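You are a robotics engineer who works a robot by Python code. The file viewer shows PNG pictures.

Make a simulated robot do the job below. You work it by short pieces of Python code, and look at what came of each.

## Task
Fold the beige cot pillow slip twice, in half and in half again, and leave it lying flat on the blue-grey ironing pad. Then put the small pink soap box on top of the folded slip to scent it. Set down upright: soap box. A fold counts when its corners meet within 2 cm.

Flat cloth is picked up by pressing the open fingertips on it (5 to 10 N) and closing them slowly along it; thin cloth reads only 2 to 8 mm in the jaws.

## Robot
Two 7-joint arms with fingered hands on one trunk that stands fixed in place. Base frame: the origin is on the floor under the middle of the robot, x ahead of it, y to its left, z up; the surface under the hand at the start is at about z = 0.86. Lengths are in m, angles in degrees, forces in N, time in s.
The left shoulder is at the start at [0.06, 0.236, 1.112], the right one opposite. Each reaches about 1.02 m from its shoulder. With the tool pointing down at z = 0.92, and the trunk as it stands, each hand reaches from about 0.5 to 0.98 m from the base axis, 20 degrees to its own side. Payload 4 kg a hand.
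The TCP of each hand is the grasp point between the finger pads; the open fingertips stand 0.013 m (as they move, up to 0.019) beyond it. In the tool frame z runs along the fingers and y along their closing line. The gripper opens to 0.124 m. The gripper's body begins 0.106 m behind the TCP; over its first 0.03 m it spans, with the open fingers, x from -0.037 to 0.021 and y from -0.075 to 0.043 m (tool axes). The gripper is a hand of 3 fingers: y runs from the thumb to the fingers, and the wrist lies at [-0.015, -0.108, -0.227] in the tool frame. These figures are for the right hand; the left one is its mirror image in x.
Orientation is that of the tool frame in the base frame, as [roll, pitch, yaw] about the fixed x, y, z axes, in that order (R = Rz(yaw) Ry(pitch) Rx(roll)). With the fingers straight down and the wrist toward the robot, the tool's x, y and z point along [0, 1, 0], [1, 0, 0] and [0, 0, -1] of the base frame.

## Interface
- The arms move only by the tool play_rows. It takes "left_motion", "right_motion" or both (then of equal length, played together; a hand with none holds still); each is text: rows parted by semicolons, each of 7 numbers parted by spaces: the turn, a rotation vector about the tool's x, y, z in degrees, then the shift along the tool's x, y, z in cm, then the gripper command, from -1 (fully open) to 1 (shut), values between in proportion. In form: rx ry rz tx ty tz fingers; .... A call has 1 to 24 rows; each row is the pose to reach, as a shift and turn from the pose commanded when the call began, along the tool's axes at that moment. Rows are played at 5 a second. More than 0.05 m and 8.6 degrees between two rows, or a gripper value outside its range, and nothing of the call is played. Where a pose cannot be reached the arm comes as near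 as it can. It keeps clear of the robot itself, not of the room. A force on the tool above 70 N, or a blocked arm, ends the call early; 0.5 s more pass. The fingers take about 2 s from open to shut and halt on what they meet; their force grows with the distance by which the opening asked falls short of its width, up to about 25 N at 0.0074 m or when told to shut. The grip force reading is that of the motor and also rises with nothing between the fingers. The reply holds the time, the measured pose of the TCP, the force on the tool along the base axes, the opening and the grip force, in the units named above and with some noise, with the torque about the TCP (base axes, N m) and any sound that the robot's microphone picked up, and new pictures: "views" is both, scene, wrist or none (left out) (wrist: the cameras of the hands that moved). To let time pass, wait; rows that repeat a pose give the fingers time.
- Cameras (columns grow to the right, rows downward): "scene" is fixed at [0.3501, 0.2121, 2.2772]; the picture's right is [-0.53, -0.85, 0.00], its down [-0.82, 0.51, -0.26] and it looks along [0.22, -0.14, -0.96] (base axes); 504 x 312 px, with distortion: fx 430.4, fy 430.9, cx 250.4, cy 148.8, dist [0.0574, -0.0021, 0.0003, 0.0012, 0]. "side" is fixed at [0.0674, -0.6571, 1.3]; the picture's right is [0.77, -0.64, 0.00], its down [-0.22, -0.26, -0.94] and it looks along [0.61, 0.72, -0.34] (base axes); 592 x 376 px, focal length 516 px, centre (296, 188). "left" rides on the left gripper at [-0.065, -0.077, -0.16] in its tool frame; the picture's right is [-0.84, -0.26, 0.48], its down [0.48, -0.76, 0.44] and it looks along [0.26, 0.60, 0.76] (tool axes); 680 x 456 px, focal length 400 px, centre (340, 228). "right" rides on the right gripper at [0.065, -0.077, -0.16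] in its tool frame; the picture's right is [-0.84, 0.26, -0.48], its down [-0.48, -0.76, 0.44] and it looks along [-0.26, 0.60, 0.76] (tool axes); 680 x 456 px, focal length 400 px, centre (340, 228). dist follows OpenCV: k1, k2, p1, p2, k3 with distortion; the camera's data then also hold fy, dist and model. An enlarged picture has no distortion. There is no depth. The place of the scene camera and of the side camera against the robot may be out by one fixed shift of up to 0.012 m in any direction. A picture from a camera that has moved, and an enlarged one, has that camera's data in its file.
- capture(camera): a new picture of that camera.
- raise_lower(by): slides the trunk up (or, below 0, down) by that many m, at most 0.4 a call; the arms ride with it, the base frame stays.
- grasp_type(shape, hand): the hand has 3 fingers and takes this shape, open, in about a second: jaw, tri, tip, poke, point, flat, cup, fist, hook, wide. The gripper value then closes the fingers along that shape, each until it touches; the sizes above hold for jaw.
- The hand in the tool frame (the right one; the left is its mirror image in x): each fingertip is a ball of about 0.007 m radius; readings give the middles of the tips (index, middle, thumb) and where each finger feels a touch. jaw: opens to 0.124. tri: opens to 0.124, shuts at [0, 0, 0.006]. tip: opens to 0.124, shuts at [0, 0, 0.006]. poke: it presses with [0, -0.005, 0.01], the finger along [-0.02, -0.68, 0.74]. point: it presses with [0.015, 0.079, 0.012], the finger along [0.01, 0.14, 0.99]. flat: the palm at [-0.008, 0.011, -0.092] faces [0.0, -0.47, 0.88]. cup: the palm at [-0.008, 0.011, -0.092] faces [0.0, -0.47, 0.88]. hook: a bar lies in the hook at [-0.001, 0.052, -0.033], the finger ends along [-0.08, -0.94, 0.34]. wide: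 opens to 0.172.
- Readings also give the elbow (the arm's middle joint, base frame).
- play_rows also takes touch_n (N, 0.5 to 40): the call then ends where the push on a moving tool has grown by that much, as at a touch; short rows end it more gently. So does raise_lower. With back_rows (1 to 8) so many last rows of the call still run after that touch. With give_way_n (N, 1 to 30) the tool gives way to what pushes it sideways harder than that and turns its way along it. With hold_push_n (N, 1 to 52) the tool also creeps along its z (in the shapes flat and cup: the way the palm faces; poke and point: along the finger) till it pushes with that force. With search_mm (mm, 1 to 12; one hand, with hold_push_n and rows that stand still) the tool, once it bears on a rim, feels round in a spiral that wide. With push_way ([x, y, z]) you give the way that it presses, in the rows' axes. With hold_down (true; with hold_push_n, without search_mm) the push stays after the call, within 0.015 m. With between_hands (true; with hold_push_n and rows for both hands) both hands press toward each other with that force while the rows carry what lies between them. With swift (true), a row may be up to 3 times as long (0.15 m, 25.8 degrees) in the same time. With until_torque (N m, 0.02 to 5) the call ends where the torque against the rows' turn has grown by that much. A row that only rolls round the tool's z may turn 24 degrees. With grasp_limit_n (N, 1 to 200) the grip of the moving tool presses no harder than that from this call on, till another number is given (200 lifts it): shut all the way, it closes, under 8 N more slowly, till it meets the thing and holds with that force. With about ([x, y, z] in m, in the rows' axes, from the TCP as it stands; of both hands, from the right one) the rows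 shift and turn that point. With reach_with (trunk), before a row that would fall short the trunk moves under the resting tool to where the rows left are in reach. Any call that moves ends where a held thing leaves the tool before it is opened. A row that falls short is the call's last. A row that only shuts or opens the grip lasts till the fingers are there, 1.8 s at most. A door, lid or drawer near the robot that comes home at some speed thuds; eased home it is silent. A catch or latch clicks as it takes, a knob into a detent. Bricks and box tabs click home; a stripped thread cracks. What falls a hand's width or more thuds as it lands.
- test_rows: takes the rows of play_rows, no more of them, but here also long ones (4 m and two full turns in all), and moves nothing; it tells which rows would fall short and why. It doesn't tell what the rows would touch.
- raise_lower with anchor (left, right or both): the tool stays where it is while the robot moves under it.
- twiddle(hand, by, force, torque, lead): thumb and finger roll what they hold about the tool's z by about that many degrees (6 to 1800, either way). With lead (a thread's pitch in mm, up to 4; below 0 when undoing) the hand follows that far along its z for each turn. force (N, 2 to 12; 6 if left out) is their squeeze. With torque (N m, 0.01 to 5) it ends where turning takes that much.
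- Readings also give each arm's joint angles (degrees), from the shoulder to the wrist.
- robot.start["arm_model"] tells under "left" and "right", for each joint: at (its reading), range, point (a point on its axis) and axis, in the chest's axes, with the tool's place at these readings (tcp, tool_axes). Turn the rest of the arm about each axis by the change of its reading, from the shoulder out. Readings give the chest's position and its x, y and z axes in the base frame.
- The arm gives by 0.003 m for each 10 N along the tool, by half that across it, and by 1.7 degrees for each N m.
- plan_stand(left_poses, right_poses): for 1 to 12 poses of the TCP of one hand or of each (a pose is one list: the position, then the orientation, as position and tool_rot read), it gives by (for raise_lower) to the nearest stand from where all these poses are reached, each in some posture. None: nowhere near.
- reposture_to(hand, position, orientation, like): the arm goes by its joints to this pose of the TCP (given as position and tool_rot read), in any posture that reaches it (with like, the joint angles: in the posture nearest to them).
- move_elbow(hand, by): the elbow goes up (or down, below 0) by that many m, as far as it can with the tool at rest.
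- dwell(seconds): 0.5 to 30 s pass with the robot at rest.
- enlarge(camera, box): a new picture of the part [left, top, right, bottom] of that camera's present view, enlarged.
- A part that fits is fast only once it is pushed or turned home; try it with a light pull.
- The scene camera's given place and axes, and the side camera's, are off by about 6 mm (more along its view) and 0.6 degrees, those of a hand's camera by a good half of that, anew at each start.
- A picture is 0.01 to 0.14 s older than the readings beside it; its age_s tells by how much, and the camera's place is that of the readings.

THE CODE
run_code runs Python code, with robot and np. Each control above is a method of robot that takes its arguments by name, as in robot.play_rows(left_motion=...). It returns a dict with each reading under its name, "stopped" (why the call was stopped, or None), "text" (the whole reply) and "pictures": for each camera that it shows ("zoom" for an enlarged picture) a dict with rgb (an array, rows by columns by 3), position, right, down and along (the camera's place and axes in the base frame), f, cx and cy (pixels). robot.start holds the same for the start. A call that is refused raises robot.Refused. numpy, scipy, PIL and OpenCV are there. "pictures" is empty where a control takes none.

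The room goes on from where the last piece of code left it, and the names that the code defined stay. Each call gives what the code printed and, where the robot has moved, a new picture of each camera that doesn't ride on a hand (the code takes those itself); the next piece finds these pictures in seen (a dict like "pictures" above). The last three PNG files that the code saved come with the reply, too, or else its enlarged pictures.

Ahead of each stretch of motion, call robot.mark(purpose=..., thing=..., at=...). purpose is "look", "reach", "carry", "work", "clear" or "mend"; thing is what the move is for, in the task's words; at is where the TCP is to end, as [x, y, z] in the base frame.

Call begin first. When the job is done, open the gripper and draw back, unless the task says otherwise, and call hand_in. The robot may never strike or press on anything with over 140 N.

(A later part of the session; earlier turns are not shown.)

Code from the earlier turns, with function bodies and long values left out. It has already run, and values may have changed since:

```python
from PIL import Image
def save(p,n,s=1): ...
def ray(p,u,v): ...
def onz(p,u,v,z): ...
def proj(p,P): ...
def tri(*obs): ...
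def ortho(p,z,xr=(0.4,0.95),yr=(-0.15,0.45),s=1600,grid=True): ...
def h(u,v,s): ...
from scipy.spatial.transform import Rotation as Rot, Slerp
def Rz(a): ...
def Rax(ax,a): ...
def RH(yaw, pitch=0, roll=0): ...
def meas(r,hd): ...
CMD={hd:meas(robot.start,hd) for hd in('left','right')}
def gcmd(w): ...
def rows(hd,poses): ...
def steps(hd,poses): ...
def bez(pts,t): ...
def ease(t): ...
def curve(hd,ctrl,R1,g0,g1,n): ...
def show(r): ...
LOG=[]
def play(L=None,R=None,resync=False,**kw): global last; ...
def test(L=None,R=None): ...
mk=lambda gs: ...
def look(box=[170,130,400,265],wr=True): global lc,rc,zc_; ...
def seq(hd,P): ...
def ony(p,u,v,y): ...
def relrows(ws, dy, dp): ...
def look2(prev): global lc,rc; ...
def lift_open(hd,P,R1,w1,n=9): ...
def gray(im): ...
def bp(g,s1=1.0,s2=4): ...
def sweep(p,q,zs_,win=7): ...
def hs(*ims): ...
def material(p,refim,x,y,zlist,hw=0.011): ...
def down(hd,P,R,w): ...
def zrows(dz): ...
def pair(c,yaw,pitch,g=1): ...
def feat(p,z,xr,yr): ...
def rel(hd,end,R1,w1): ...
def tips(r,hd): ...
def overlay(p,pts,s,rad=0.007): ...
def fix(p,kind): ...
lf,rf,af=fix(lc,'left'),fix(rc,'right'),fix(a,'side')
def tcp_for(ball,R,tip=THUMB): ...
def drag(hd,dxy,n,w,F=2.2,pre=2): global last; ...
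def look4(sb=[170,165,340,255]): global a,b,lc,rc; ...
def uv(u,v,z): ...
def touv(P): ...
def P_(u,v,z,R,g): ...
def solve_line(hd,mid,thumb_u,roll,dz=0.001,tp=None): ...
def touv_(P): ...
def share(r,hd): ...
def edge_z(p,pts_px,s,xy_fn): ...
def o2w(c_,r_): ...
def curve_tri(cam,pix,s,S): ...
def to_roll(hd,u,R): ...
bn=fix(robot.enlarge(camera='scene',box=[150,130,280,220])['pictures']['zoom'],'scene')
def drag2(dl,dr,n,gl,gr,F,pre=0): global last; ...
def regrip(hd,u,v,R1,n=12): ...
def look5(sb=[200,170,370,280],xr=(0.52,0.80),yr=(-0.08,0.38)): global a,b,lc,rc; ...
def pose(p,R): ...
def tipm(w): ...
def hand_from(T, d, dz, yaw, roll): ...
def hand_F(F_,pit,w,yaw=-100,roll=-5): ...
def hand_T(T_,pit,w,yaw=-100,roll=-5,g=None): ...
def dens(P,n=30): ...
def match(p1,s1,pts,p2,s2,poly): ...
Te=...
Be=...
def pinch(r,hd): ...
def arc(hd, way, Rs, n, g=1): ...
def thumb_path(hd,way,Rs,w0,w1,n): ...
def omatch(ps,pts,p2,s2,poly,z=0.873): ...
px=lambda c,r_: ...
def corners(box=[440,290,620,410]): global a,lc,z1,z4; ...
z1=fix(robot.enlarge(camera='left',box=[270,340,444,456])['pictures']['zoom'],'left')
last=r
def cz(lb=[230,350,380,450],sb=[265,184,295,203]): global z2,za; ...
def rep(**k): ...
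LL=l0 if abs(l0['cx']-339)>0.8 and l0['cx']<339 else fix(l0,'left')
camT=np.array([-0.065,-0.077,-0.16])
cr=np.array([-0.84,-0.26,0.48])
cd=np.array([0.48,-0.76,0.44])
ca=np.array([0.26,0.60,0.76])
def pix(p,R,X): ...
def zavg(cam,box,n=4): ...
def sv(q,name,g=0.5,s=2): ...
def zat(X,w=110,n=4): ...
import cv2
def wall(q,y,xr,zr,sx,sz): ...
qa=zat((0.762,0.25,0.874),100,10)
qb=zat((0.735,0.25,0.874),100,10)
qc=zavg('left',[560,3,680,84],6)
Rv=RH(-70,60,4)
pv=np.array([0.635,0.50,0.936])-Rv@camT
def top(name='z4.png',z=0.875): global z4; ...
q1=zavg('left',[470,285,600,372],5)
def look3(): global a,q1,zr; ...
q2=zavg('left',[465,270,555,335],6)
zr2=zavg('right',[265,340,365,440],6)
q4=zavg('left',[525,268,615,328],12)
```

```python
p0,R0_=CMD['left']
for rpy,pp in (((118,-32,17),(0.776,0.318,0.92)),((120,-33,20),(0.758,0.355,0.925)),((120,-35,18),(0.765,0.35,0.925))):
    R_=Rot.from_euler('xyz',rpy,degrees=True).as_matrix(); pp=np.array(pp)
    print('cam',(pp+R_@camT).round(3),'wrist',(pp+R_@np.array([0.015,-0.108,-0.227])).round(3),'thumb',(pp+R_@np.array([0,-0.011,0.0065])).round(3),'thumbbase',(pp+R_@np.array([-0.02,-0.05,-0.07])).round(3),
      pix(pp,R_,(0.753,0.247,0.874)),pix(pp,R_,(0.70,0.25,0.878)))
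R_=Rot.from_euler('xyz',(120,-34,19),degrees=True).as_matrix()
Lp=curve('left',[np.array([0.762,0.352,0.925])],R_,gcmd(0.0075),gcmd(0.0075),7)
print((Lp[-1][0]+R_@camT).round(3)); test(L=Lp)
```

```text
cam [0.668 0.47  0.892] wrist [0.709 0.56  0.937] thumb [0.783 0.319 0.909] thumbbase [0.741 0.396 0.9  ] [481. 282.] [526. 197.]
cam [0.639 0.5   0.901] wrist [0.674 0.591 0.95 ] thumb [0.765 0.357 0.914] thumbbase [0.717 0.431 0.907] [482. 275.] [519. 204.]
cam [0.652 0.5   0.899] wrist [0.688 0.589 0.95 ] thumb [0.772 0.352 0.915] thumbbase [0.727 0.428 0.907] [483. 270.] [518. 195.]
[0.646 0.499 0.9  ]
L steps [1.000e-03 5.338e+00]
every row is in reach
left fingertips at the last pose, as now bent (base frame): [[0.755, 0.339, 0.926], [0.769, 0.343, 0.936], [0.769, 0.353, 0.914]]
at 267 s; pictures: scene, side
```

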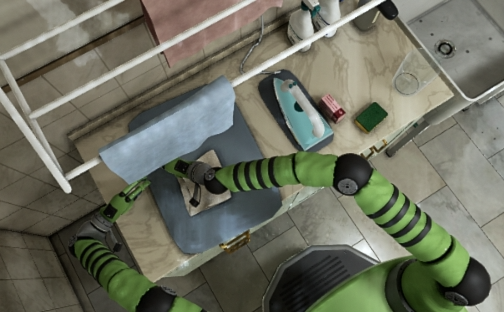

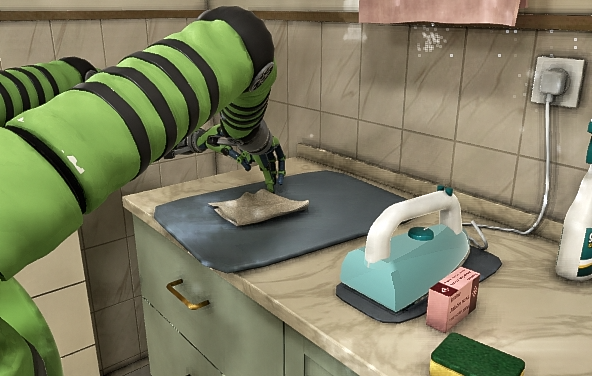

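```python
q1o,q2o,q4o=q1,q2,q4
Lp=curve('left',[np.array([0.762,0.345,0.917])],R_,gcmd(0.0075),gcmd(0.0075),7)
robot.mark(purpose='look',thing='bottom corner of the pillow slip',at=[0.762,0.345,0.917])
r=play(L=Lp)
p_,Rm=meas(r,'left'); c1=pix(p_,Rm,(0.753,0.247,0.874)); c2=pix(p_,Rm,(0.70,0.25,0.878)); print(c1,c2)
q5=zavg('left',[int(c1[0])-45,int(c1[1])-100,int(c1[0])+120,int(c1[1])+10],6); sv(q5,'z1.png',0.6)
q6=zavg('left',[int(c2[0])-42,int(c2[1])-28,int(c2[0])+42,int(c2[1])+28],8); sv(q6,'z2.png',0.55)
```

```text
t 268.7 stopped None
left position=[0.7622, 0.3446, 0.9182] tool_rot=[119.6, -33.7, 19.5] contact_force=[-0.8, 0.1, 0.1] torque=[0.01, -0.03, 0.01] width=0.0075 grasp_force=0.1 elbow=[0.3972, 0.4377, 1.1514] joint angles=[26.3, 68.8, -12.7, 51.3, -99.3, -101.8, 16.6] fingertips=[[-0.0082, 0.0107, 0.0053], [0.0084, 0.0112, 0.0056], [0.0001, -0.011, 0.0065]]
right position=[0.7607, 0.2541, 0.8942] tool_rot=[161.9, 4.8, 121.8] contact_force=[0.8, -0.3, 1.7] torque=[-0.05, 0.06, 0.01] width=0.0252 grasp_force=0.0 elbow=[0.4168, -0.115, 1.2415] joint angles=[-21.6, 73.2, 21.2, 68.6, -116.3, 26.9, 82.9] fingertips=[[0.0083, 0.0191, 0.0052], [-0.0094, 0.0199, 0.0051], [0.0001, -0.0211, 0.0087]]
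{"left joints allow a turn about the tool's z of": [210.0, -310.0]}
[473. 272.] [509. 197.]
at 269 s; pictures: scene, side, z1.png, z2.png
```

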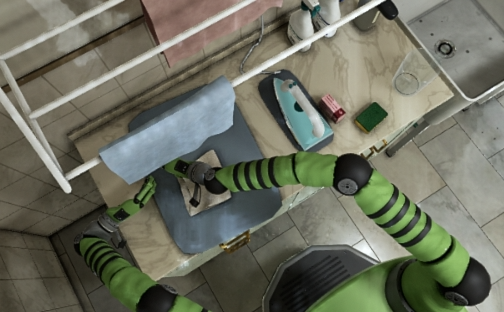

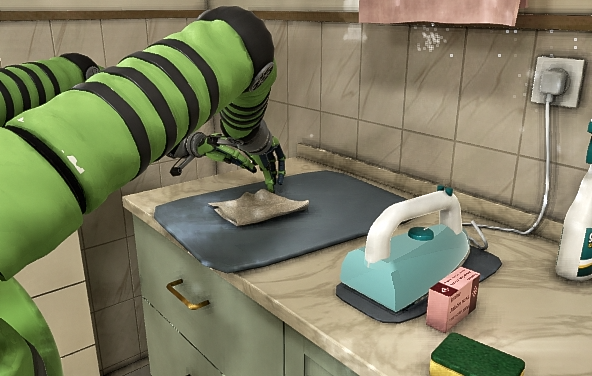

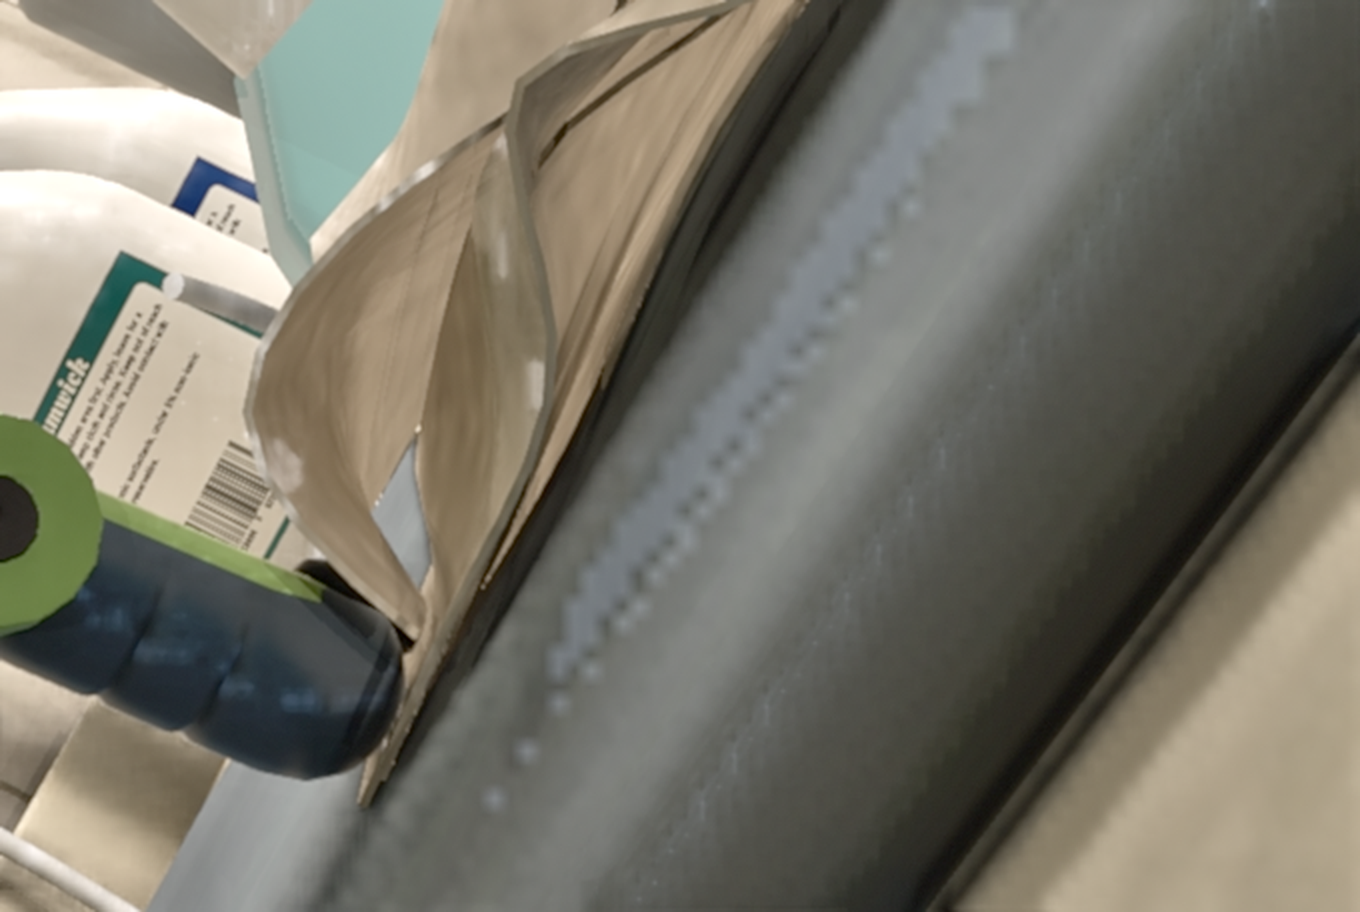

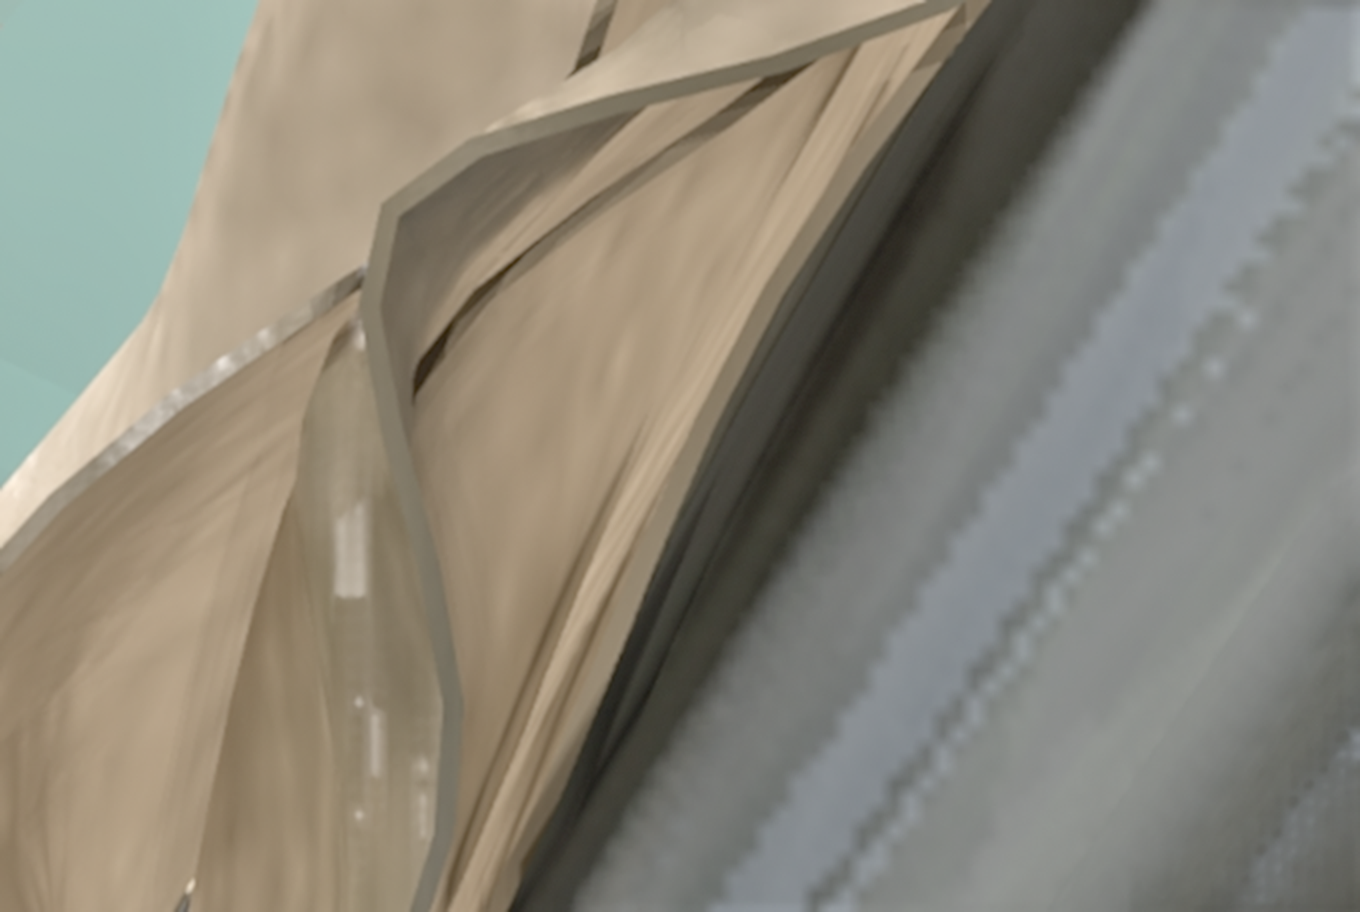

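```python
def match(pa,uv,pb,poly,ys=np.linspace(0.12,0.30,721)):
    o,d=ray(pa,uv[0]/2,uv[1]/2); X=o+d*((ys-o[1])/d[1])[:,None]; U=proj(pb,X)*2
    poly=np.array(poly,float); t=np.linspace(0,1,60)[:,None]; D=np.vstack([a_+(b_-a_)*t for a_,b_ in zip(poly[:-1],poly[1:])])
    dd=np.min(np.linalg.norm(U[:,None]-D[None],axis=2),1); i=np.argmin(dd); return X[i].round(4),round(float(dd[i]),1)
for A_,B_ in (((263,165),(373,300)),((337,117),(390,208)),((445,118),(480,147))):
    print('Tright',tri((q4o,A_[0]/2,A_[1]/2),(q6,B_[0]/2,B_[1]/2)))
print('TL',tri((q2o,250/2,797/2),(q5,365/2,802/2)))
low=[(500,900),(530,830),(590,710),(640,585),(700,440),(780,290),(860,160),(930,75),(985,0)]
for uv in [(130,512),(190,483),(380,365),(570,265),(680,213)]: print('low',match(q4o,uv,q6,low))
inner=[(400,410),(418,380),(445,330),(480,293),(600,205),(750,103),(805,65)]
for uv in [(220,297),(300,222),(410,130)]: print('inner',match(q4o,uv,q6,inner))
q7=zavg('left',[452,228,515,290],8); sv(q7,'z1.png',0.55)
q8=zavg('left',[470,180,530,240],8); sv(q8,'z2.png',0.7)
```

```text
Tright (array([0.70052365, 0.25465276, 0.88626974]), [0.0001, 0.0001])
Tright (array([0.69674756, 0.25721735, 0.88726651]), [0.0002, 0.0002])
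Tright (array([0.69361584, 0.25726211, 0.88563739]), [0.0002, 0.0002])
TL (array([0.75872082, 0.23501062, 0.87080691]), [0.0, 0.0])
low (array([0.7186, 0.234 , 0.8715]), 0.6)
low (array([0.7157, 0.2345, 0.8718]), 0.4)
low (array([0.7067, 0.234 , 0.8729]), 0.4)
low (array([0.6986, 0.2332, 0.8733]), 0.8)
low (array([0.6944, 0.2318, 0.8731]), 0.9)
inner (array([0.7026, 0.2612, 0.884 ]), 15.1)
inner (array([0.7007, 0.254 , 0.8837]), 0.4)
inner (array([0.6999, 0.2365, 0.8814]), 1.0)
at 269 s; pictures: z1.png, z2.png
```

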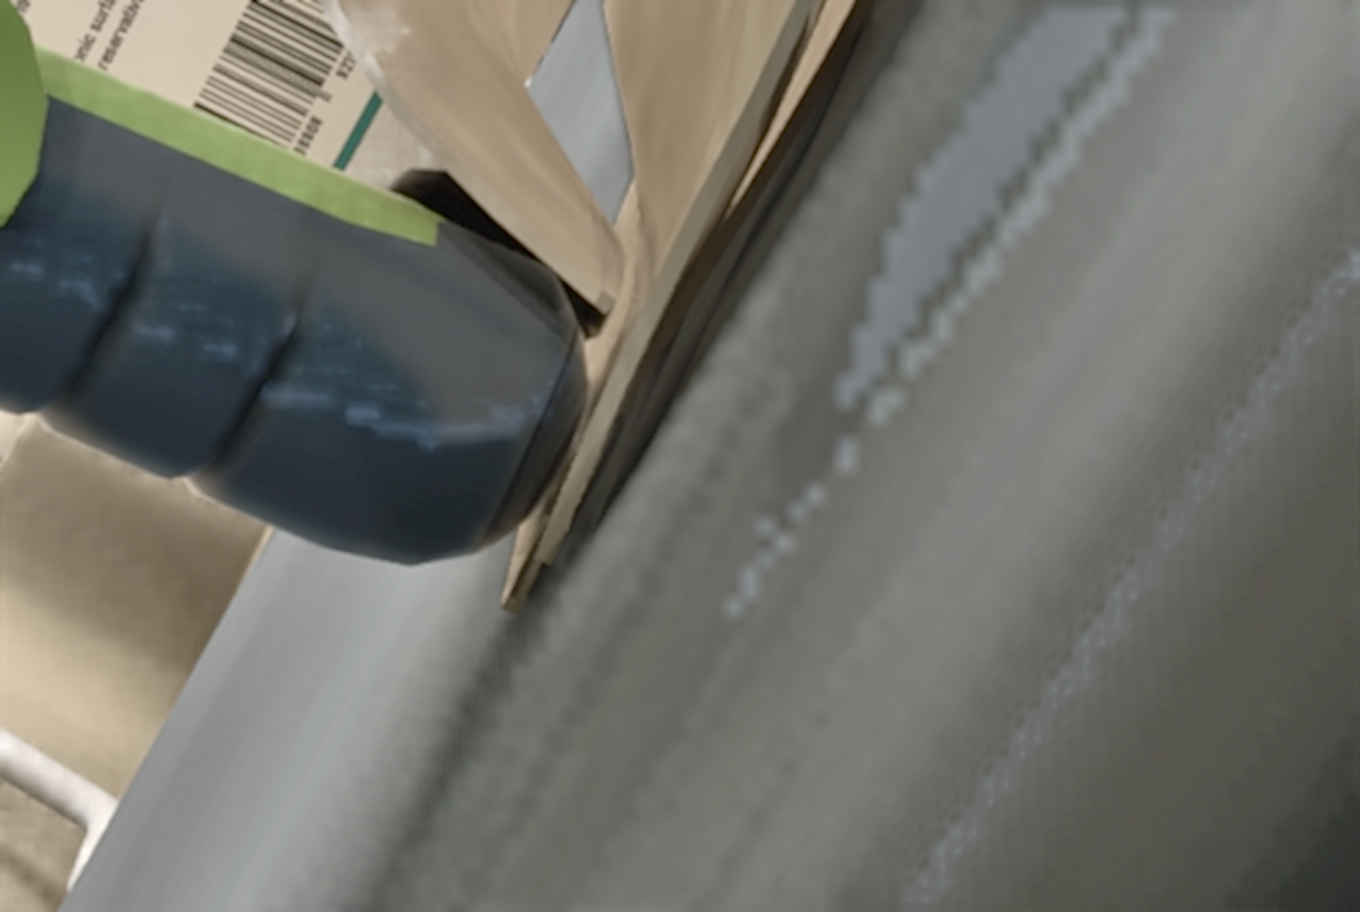

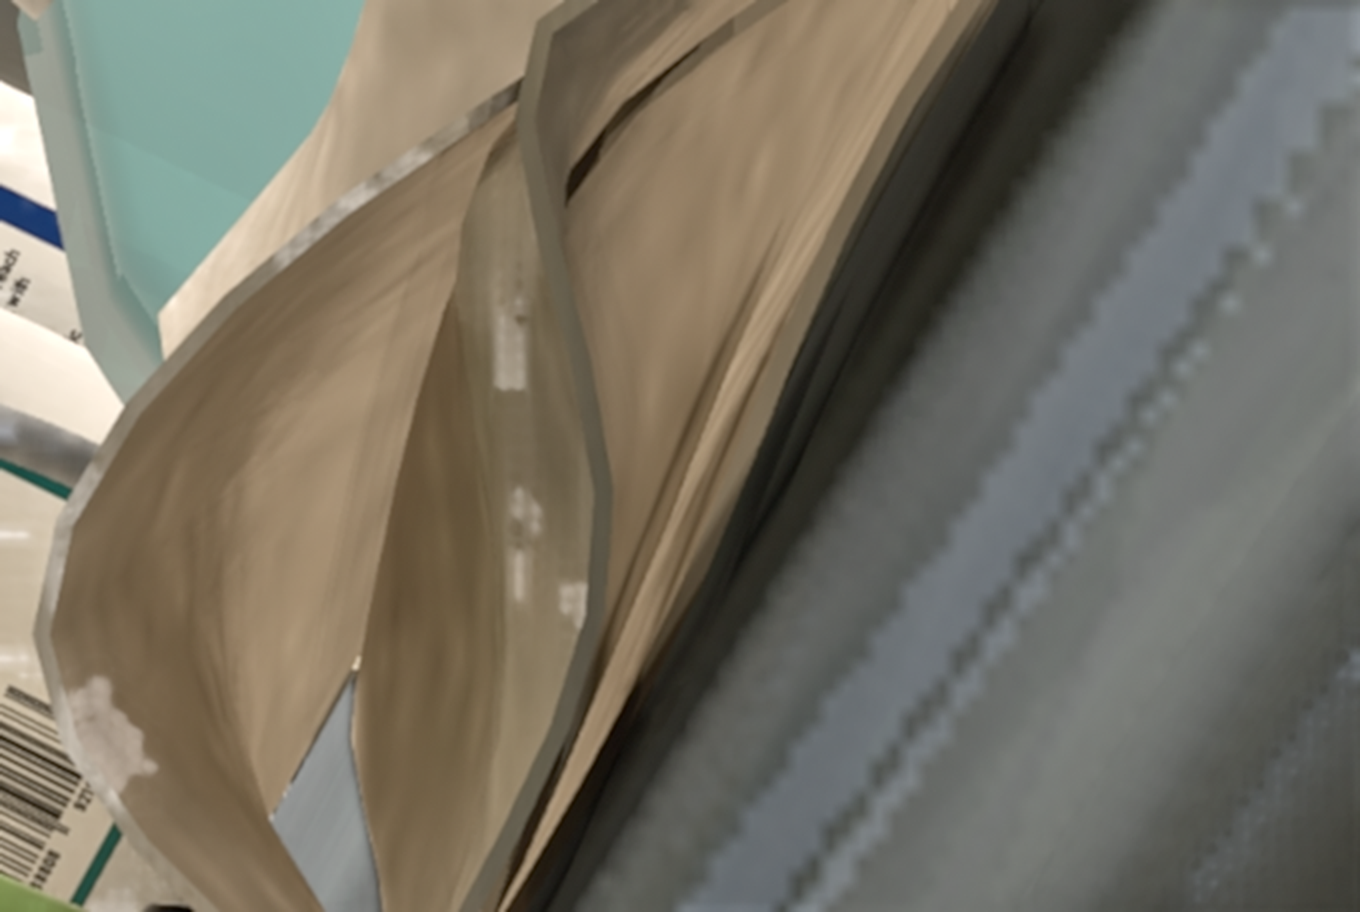

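```python
def orth2(p,z,xr,yr,s,g=0.6):
    q=dict(p); q['rgb']=(255*(np.clip(np.array(p['rgb'],float),0,255)/200.)**g).clip(0,255).astype(np.uint8)
    im=ortho(q,z,xr,yr,s,grid=False)
    for x in np.arange(np.ceil(xr[0]*100)/100,xr[1],0.01):
        r_=int(round((xr[1]-x)*s)); cv2.line(im,(0,r_),(12,r_),(255,255,0),1); cv2.putText(im,'%.2f'%x,(14,r_+4),0,0.45,(255,255,0),1)
        for y in np.arange(np.ceil(yr[0]*100)/100,yr[1],0.01): cv2.circle(im,(int(round((yr[1]-y)*s)),r_),1,(255,255,0),-1)
    for y in np.arange(np.ceil(yr[0]*100)/100,yr[1],0.01):
        c=int(round((yr[1]-y)*s)); cv2.putText(im,'%.2f'%y,(c-14,12),0,0.45,(255,255,0),1)
    return im
Image.fromarray(orth2(z1,0.874,(0.69,0.79),(0.17,0.28),9000)).save('o0.png')
Image.fromarray(orth2(q2o,0.8737,(0.69,0.79),(0.17,0.28),9000)).save('o1.png')
Image.fromarray(orth2(zr2,0.8737,(0.69,0.79),(0.17,0.28),9000)).save('o2.png')
print(proj(q2o,[0.7468,0.244,0.8795])*2,proj(q7,[0.7468,0.244,0.8795])*2,proj(zr2,[0.7468,0.244,0.8795])*2)
```

```text
[312.05192132 614.23647779] [427.68651323 365.82372474] [631.89205972 238.87724466]
at 269 s; pictures: o0.png, o1.png, o2.png
```

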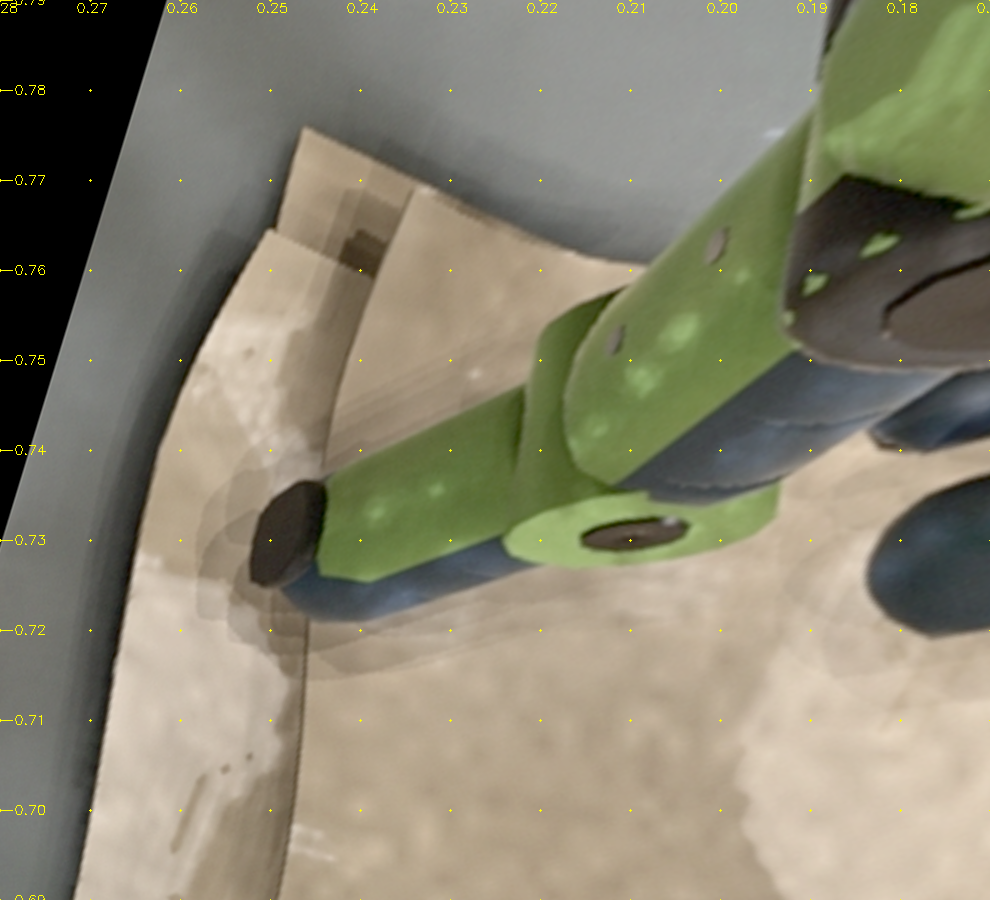

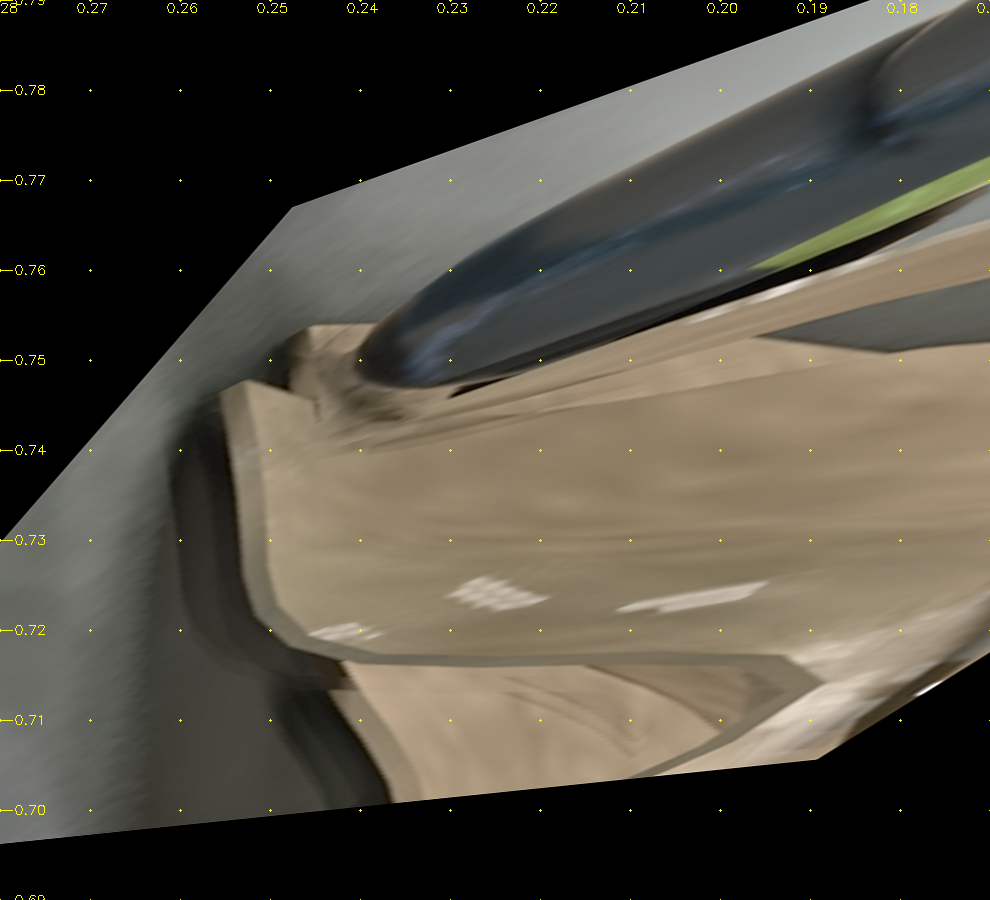

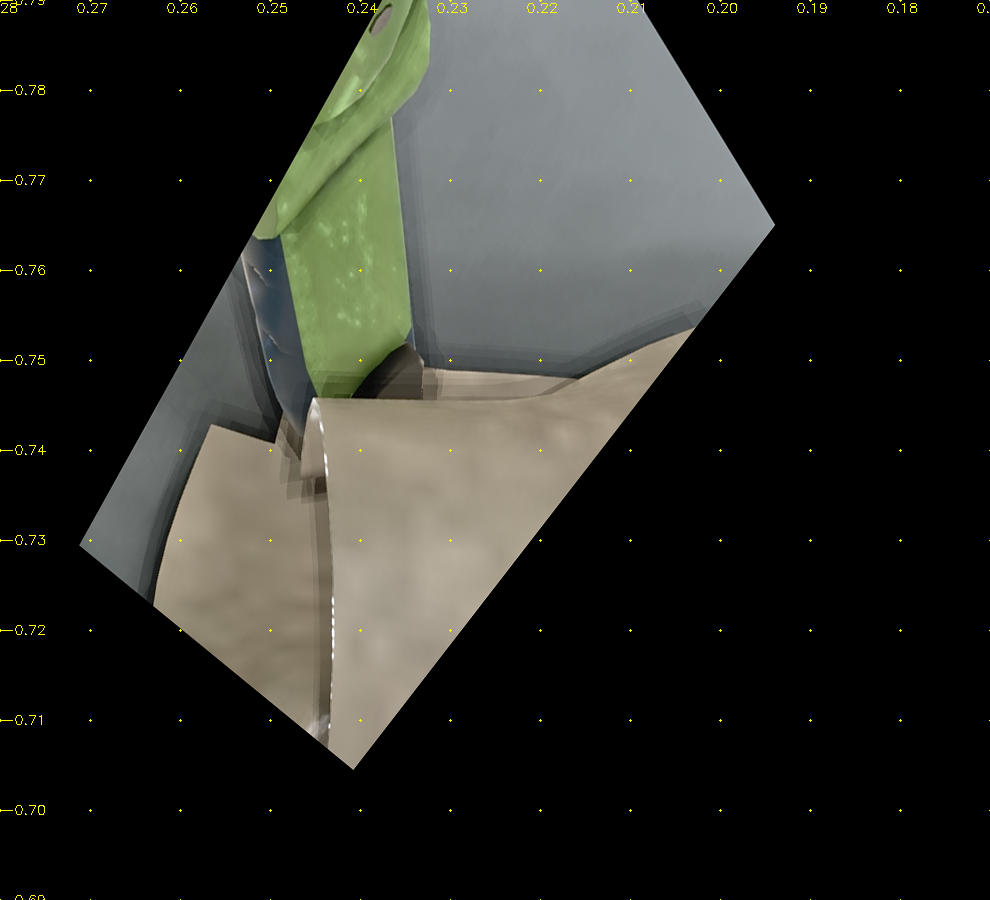

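```python
for r in LOG[-34:]:
    print(r.get('time_s'),'L',np.round(tips(r,'left')[2],3),'R',np.round(tips(r,'right')[2],3),(r['stopped'] or '')[:25])
a3=zavg('side',[200,180,320,240],4); sv(a3,'a.png',0.9)
q9=zavg('left',[470,0,680,200],4); sv(q9,'z1.png',0.7)
```

```text
161.8 L [0.75  0.203 0.9  ] R [0.62  0.21  0.911] 
164.2 L [0.75  0.203 0.9  ] R [0.614 0.254 0.894] 
166.0 L [0.75  0.203 0.899] R [0.653 0.262 0.888] 
171.2 L [0.767 0.236 0.883] R [0.617 0.253 0.883] 
173.3 L [0.757 0.272 0.945] R [0.558 0.243 0.937] 
176.3 L [0.751 0.266 0.925] R [0.604 0.208 0.89 ] 
181.9 L [0.766 0.323 0.976] R [0.684 0.257 0.885] 
189.9 L [0.766 0.323 0.975] R [0.593 0.232 0.886] 
195.1 L [0.747 0.268 0.888] R [0.588 0.206 0.88 ] 
195.9 L [0.749 0.267 0.883] R [0.588 0.204 0.88 ] 
202.8 L [0.749 0.251 0.88 ] R [0.611 0.143 0.887] 
204.9 L [0.706 0.249 0.888] R [0.611 0.14  0.88 ] 
206.7 L [0.7   0.246 0.883] R [0.584 0.121 0.936] 
211.1 L [0.722 0.246 0.882] R [0.602 0.149 0.889] 
215.7 L [0.736 0.254 0.88 ] R [0.579 0.135 0.903] 
218.0 L [0.736 0.252 0.881] R [0.596 0.145 0.888] 
220.5 L [0.716 0.243 0.889] R [0.597 0.146 0.885] 
221.5 L [0.715 0.243 0.886] R [0.597 0.146 0.882] 
226.0 L [0.747 0.209 0.885] R [0.597 0.144 0.882] 
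231.1 L [0.722 0.261 0.892] R [0.599 0.143 0.88 ] 
232.4 L [0.722 0.26  0.883] R [0.6   0.143 0.881] 
235.9 L [0.725 0.254 0.884] R [0.595 0.141 0.892] stopped in row 4 (left ha
238.9 L [0.721 0.254 0.886] R [0.631 0.245 0.904] 
240.4 L [0.698 0.262 0.883] R [0.632 0.243 0.893] 
244.8 L [0.705 0.257 0.879] R [0.613 0.241 0.884] 
246.8 L [0.724 0.254 0.895] R [0.613 0.242 0.882] 
248.8 L [0.724 0.254 0.895] R [0.586 0.161 0.961] 
251.6 L [0.776 0.318 0.905] R [0.586 0.162 0.961] 
253.5 L [0.783 0.319 0.909] R [0.586 0.162 0.961] 
256.3 L [0.759 0.355 0.914] R [0.721 0.247 0.884] 
257.3 L [0.759 0.355 0.914] R [0.721 0.245 0.883] 
262.9 L [0.759 0.355 0.914] R [0.764 0.24  0.884] 
263.5 L [0.759 0.355 0.914] R [0.767 0.244 0.886] 
268.7 L [0.769 0.347 0.908] R [0.747 0.244 0.879]
at 269 s; pictures: a.png, z1.png
```

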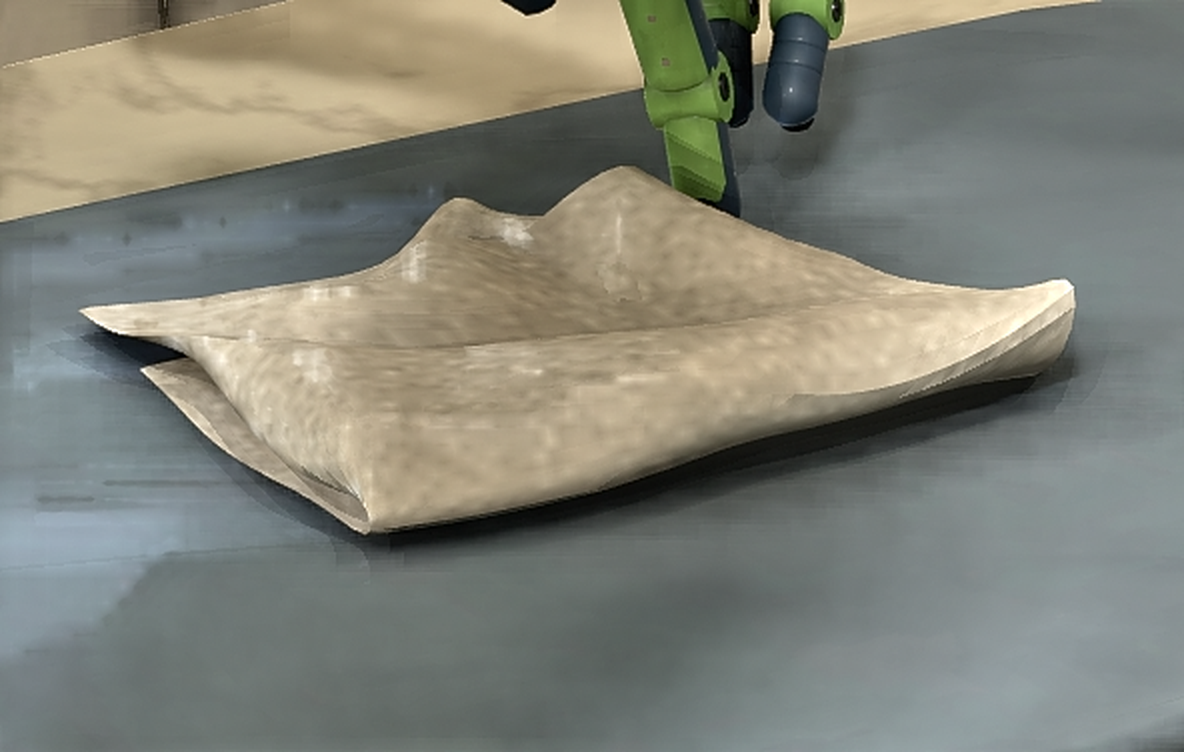

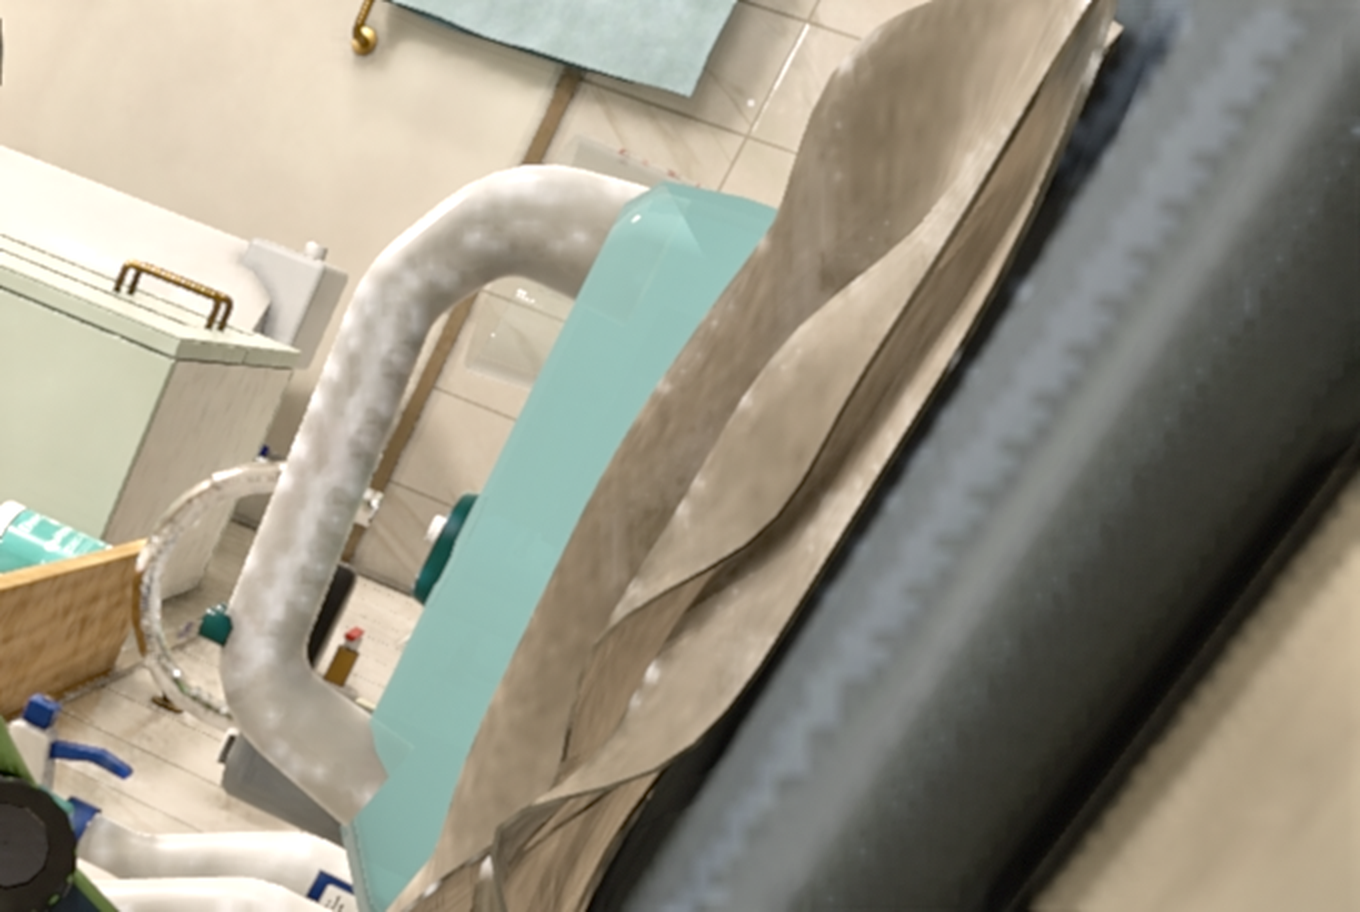

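```python
def ony(p,u,v,y):
    o,d=ray(p,u,v); return o+d*(y-o[1])/d[1]
for uv in [(925,3),(870,35),(830,80),(800,150),(775,220),(700,330),(620,450),(540,600),(470,760),(440,850)]:
    print(uv,[ony(q9,uv[0]/2,uv[1]/2,y).round(3) for y in (0.13,0.17)])
for uv in [(800,325),(740,400),(610,630),(500,825)]:
    print('mid',uv,[ony(q9,uv[0]/2,uv[1]/2,y).round(3) for y in (0.21,0.25)])
print('CL?',[ony(q9,1118/2,22/2,y).round(3) for y in (0.25,0.285)])
```

```text
(925, 3) [array([0.582, 0.13 , 0.889]), array([0.589, 0.17 , 0.889])]
(870, 35) [array([0.588, 0.13 , 0.894]), array([0.595, 0.17 , 0.893])]
(830, 80) [array([0.595, 0.13 , 0.896]), array([0.601, 0.17 , 0.895])]
(800, 150) [array([0.606, 0.13 , 0.895]), array([0.61 , 0.17 , 0.894])]
(775, 220) [array([0.616, 0.13 , 0.893]), array([0.62 , 0.17 , 0.893])]
(700, 330) [array([0.635, 0.13 , 0.896]), array([0.636, 0.17 , 0.895])]
(620, 450) [array([0.656, 0.13 , 0.898]), array([0.655, 0.17 , 0.897])]
(540, 600) [array([0.684, 0.13 , 0.898]), array([0.68 , 0.17 , 0.897])]
(470, 760) [array([0.714, 0.13 , 0.896]), array([0.707, 0.17 , 0.895])]
(440, 850) [array([0.732, 0.13 , 0.893]), array([0.723, 0.17 , 0.893])]
mid (800, 325) [array([0.633, 0.21 , 0.884]), array([0.635, 0.25 , 0.885])]
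mid (740, 400) [array([0.643, 0.21 , 0.886]), array([0.644, 0.25 , 0.887])]
mid (610, 630) [array([0.676, 0.21 , 0.886]), array([0.672, 0.25 , 0.887])]
mid (500, 825) [array([0.706, 0.21 , 0.887]), array([0.698, 0.25 , 0.887])]
CL? [array([0.601, 0.25 , 0.872]), array([0.607, 0.285, 0.875])]
at 269 s; pictures: none, as the robot has not moved
```

```python
CMD['right']=meas(last,'right')
RR4=RH(78,18,-12); RL4=RH(-76,18,-10)
def sl_(Ra,Rb,t): return Slerp([0,1],Rot.from_matrix([Ra,Rb]))(t).as_matrix()
R0r=CMD['right'][1]; R0l=CMD['left'][1]
Rp=thumb_path('right',[(0.750,0.245,0.899),(0.728,0.228,0.924),(0.69,0.21,0.925)],[sl_(R0r,RR4,0.08),sl_(R0r,RR4,0.5),RR4],0.025,0.02,14)
Lp=thumb_path('left',[(0.764,0.338,0.914),(0.757,0.32,0.918),(0.75,0.30,0.915)],[sl_(R0l,RL4,0.3),sl_(R0l,RL4,0.66),RL4],0.0075,0.02,14)
test(L=Lp,R=Rp)
pl_,Rl_,_=Lp[-1]
print('left cam',(pl_+Rl_@camT).round(3),'corner px',pix(pl_,Rl_,(0.755,0.245,0.875)),'tips px',[pix(pl_,Rl_,pl_+Rl_@t) for t in tipm(0.02)])
print([ (pl_+Rl_@t).round(3) for t in tipm(0.02)])
```

```text
L steps [0.006 5.718]
R steps [0.012 5.771]
every row is in reach
left fingertips at the last pose, as now bent (base frame): [[0.751, 0.272, 0.927], [0.767, 0.276, 0.925], [0.752, 0.293, 0.918]]
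right fingertips at the last pose, as now bent (base frame): [[0.687, 0.245, 0.936], [0.704, 0.243, 0.94], [0.69, 0.207, 0.923]]
left cam [0.686 0.395 1.065] corner px [386. 316.] tips px [array([340., 293.]), array([363., 362.])]
[array([0.76 , 0.269, 0.928]), array([0.75 , 0.3  , 0.915])]
at 269 s; pictures: scene, side
```

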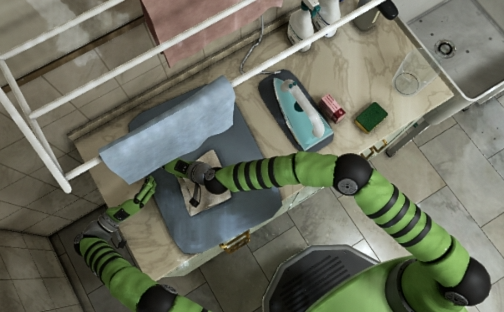

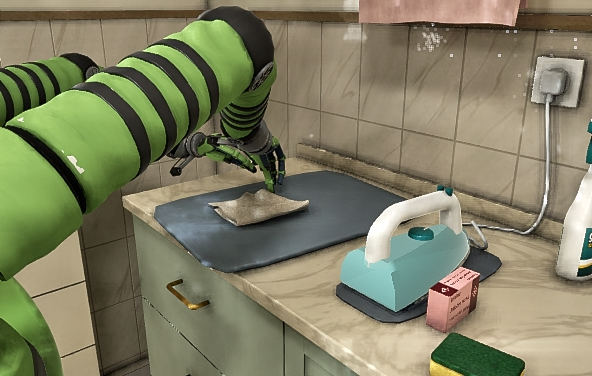

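```python
Lp=thumb_path('left',[(0.767,0.348,0.914),(0.759,0.333,0.918),(0.75,0.30,0.915)],[sl_(R0l,RL4,0.3),sl_(R0l,RL4,0.66),RL4],0.0075,0.02,14)
def hpts(p,R,sg):
    T=np.array([[0,0.017,0.005],[0,0.04,-0.02],[0,0.05,-0.05],[0,0.045,-0.08],[0,0.0,-0.11],[0,-0.018,0.008],[0,-0.028,-0.02],[0,-0.03,-0.06],[0,-0.03,-0.1],[0,-0.05,-0.15],[sg*0.065,-0.077,-0.16],[-sg*0.015,-0.108,-0.227]])
    return p+T@R.T
def gap(L,R): return [round(float(np.min(np.linalg.norm(hpts(l[0],l[1],-1)[:,None]-hpts(r_[0],r_[1],1)[None],axis=2))),3) for l,r_ in zip(L,R)]
print(gap(Lp,Rp))
if min(gap(Lp,Rp))>0.055:
    robot.mark(purpose='reach',thing='ridges and corners of the pillow slip',at=[float(x) for x in Rp[-1][0]])
    r=play(L=Lp,R=Rp)
    print(tips(r,'left').round(4),tips(r,'right').round(4))
    cz([325,275,445,355],[262,180,298,203])
    a=fix(robot.enlarge(camera='side',box=[200,165,320,240])['pictures']['zoom'],'side'); save(a,'a2.png',2)
```

```text
[0.062, 0.061, 0.06, 0.058, 0.056, 0.05, 0.043, 0.035, 0.032, 0.036, 0.047, 0.059, 0.068, 0.072]
at 269 s; pictures: none, as the robot has not moved
```

```python
Rp=thumb_path('right',[(0.749,0.243,0.899),(0.718,0.212,0.924),(0.685,0.205,0.925)],[sl_(R0r,RR4,0.05),sl_(R0r,RR4,0.4),RR4],0.025,0.02,14)
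Lp=thumb_path('left',[(0.770,0.362,0.914),(0.766,0.358,0.918),(0.75,0.30,0.915)],[sl_(R0l,RL4,0.28),sl_(R0l,RL4,0.62),RL4],0.0075,0.02,14)
print(gap(Lp,Rp),steps('left',Lp),steps('right',Rp))
if min(gap(Lp,Rp))>0.055 and max(steps('left',Lp)[1],steps('right',Rp)[1])<8.5:
    robot.mark(purpose='reach',thing='ridges and corners of the pillow slip',at=[float(x) for x in Rp[-1][0]])
    r=play(L=Lp,R=Rp)
    print(tips(r,'left').round(4),tips(r,'right').round(4))
    cz([325,275,445,355],[262,180,298,203])
    a=fix(robot.enlarge(camera='side',box=[200,165,320,240])['pictures']['zoom'],'side'); save(a,'a2.png',2)
```

```text
[0.062, 0.062, 0.063, 0.066, 0.071, 0.072, 0.074, 0.076, 0.077, 0.077, 0.077, 0.078, 0.08, 0.078] [0.014 5.59 ] [0.015 6.925]
t 272.1 stopped None
left position=[0.756, 0.2845, 0.9263] tool_rot=[162.1, 9.9, 14.0] contact_force=[-0.7, -1.0, 0.4] torque=[-0.02, 0.01, 0.02] width=0.0189 grasp_force=0.1 elbow=[0.4265, 0.3383, 1.2305] joint angles=[5.4, 63.4, -30.3, 49.2, -118.3, -86.6, 72.8] fingertips=[[-0.0093, 0.0155, 0.0051], [0.0092, 0.0173, 0.0046], [0.0009, -0.0167, 0.0078]]
right position=[0.6857, 0.2195, 0.937] tool_rot=[162.0, 12.2, 168.1] contact_force=[0.1, -0.2, -0.3] torque=[0.02, 0.01, -0.01] width=0.0211 grasp_force=0.1 elbow=[0.3988, -0.1761, 1.3126] joint angles=[-19.1, 59.7, 11.1, 81.6, -123.5, -16.1, 62.3] fingertips=[[0.0077, 0.0179, 0.0048], [-0.0089, 0.0182, 0.0043], [0.0003, -0.0183, 0.0081]]
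{"left joints allow a turn about the tool's z of": [20.0, -110.0], "right joints allow a turn about the tool's z of": [190.0, -80.0]}
[[0.751  0.2664 0.9278]
 [0.7693 0.2694 0.9256]
 [0.7515 0.2973 0.9138]] [[0.682  0.2392 0.9363]
 [0.6977 0.236  0.9404]
 [0.6851 0.2044 0.9239]]
at 272 s; pictures: scene, side, z2.png, a.png, a2.png
```

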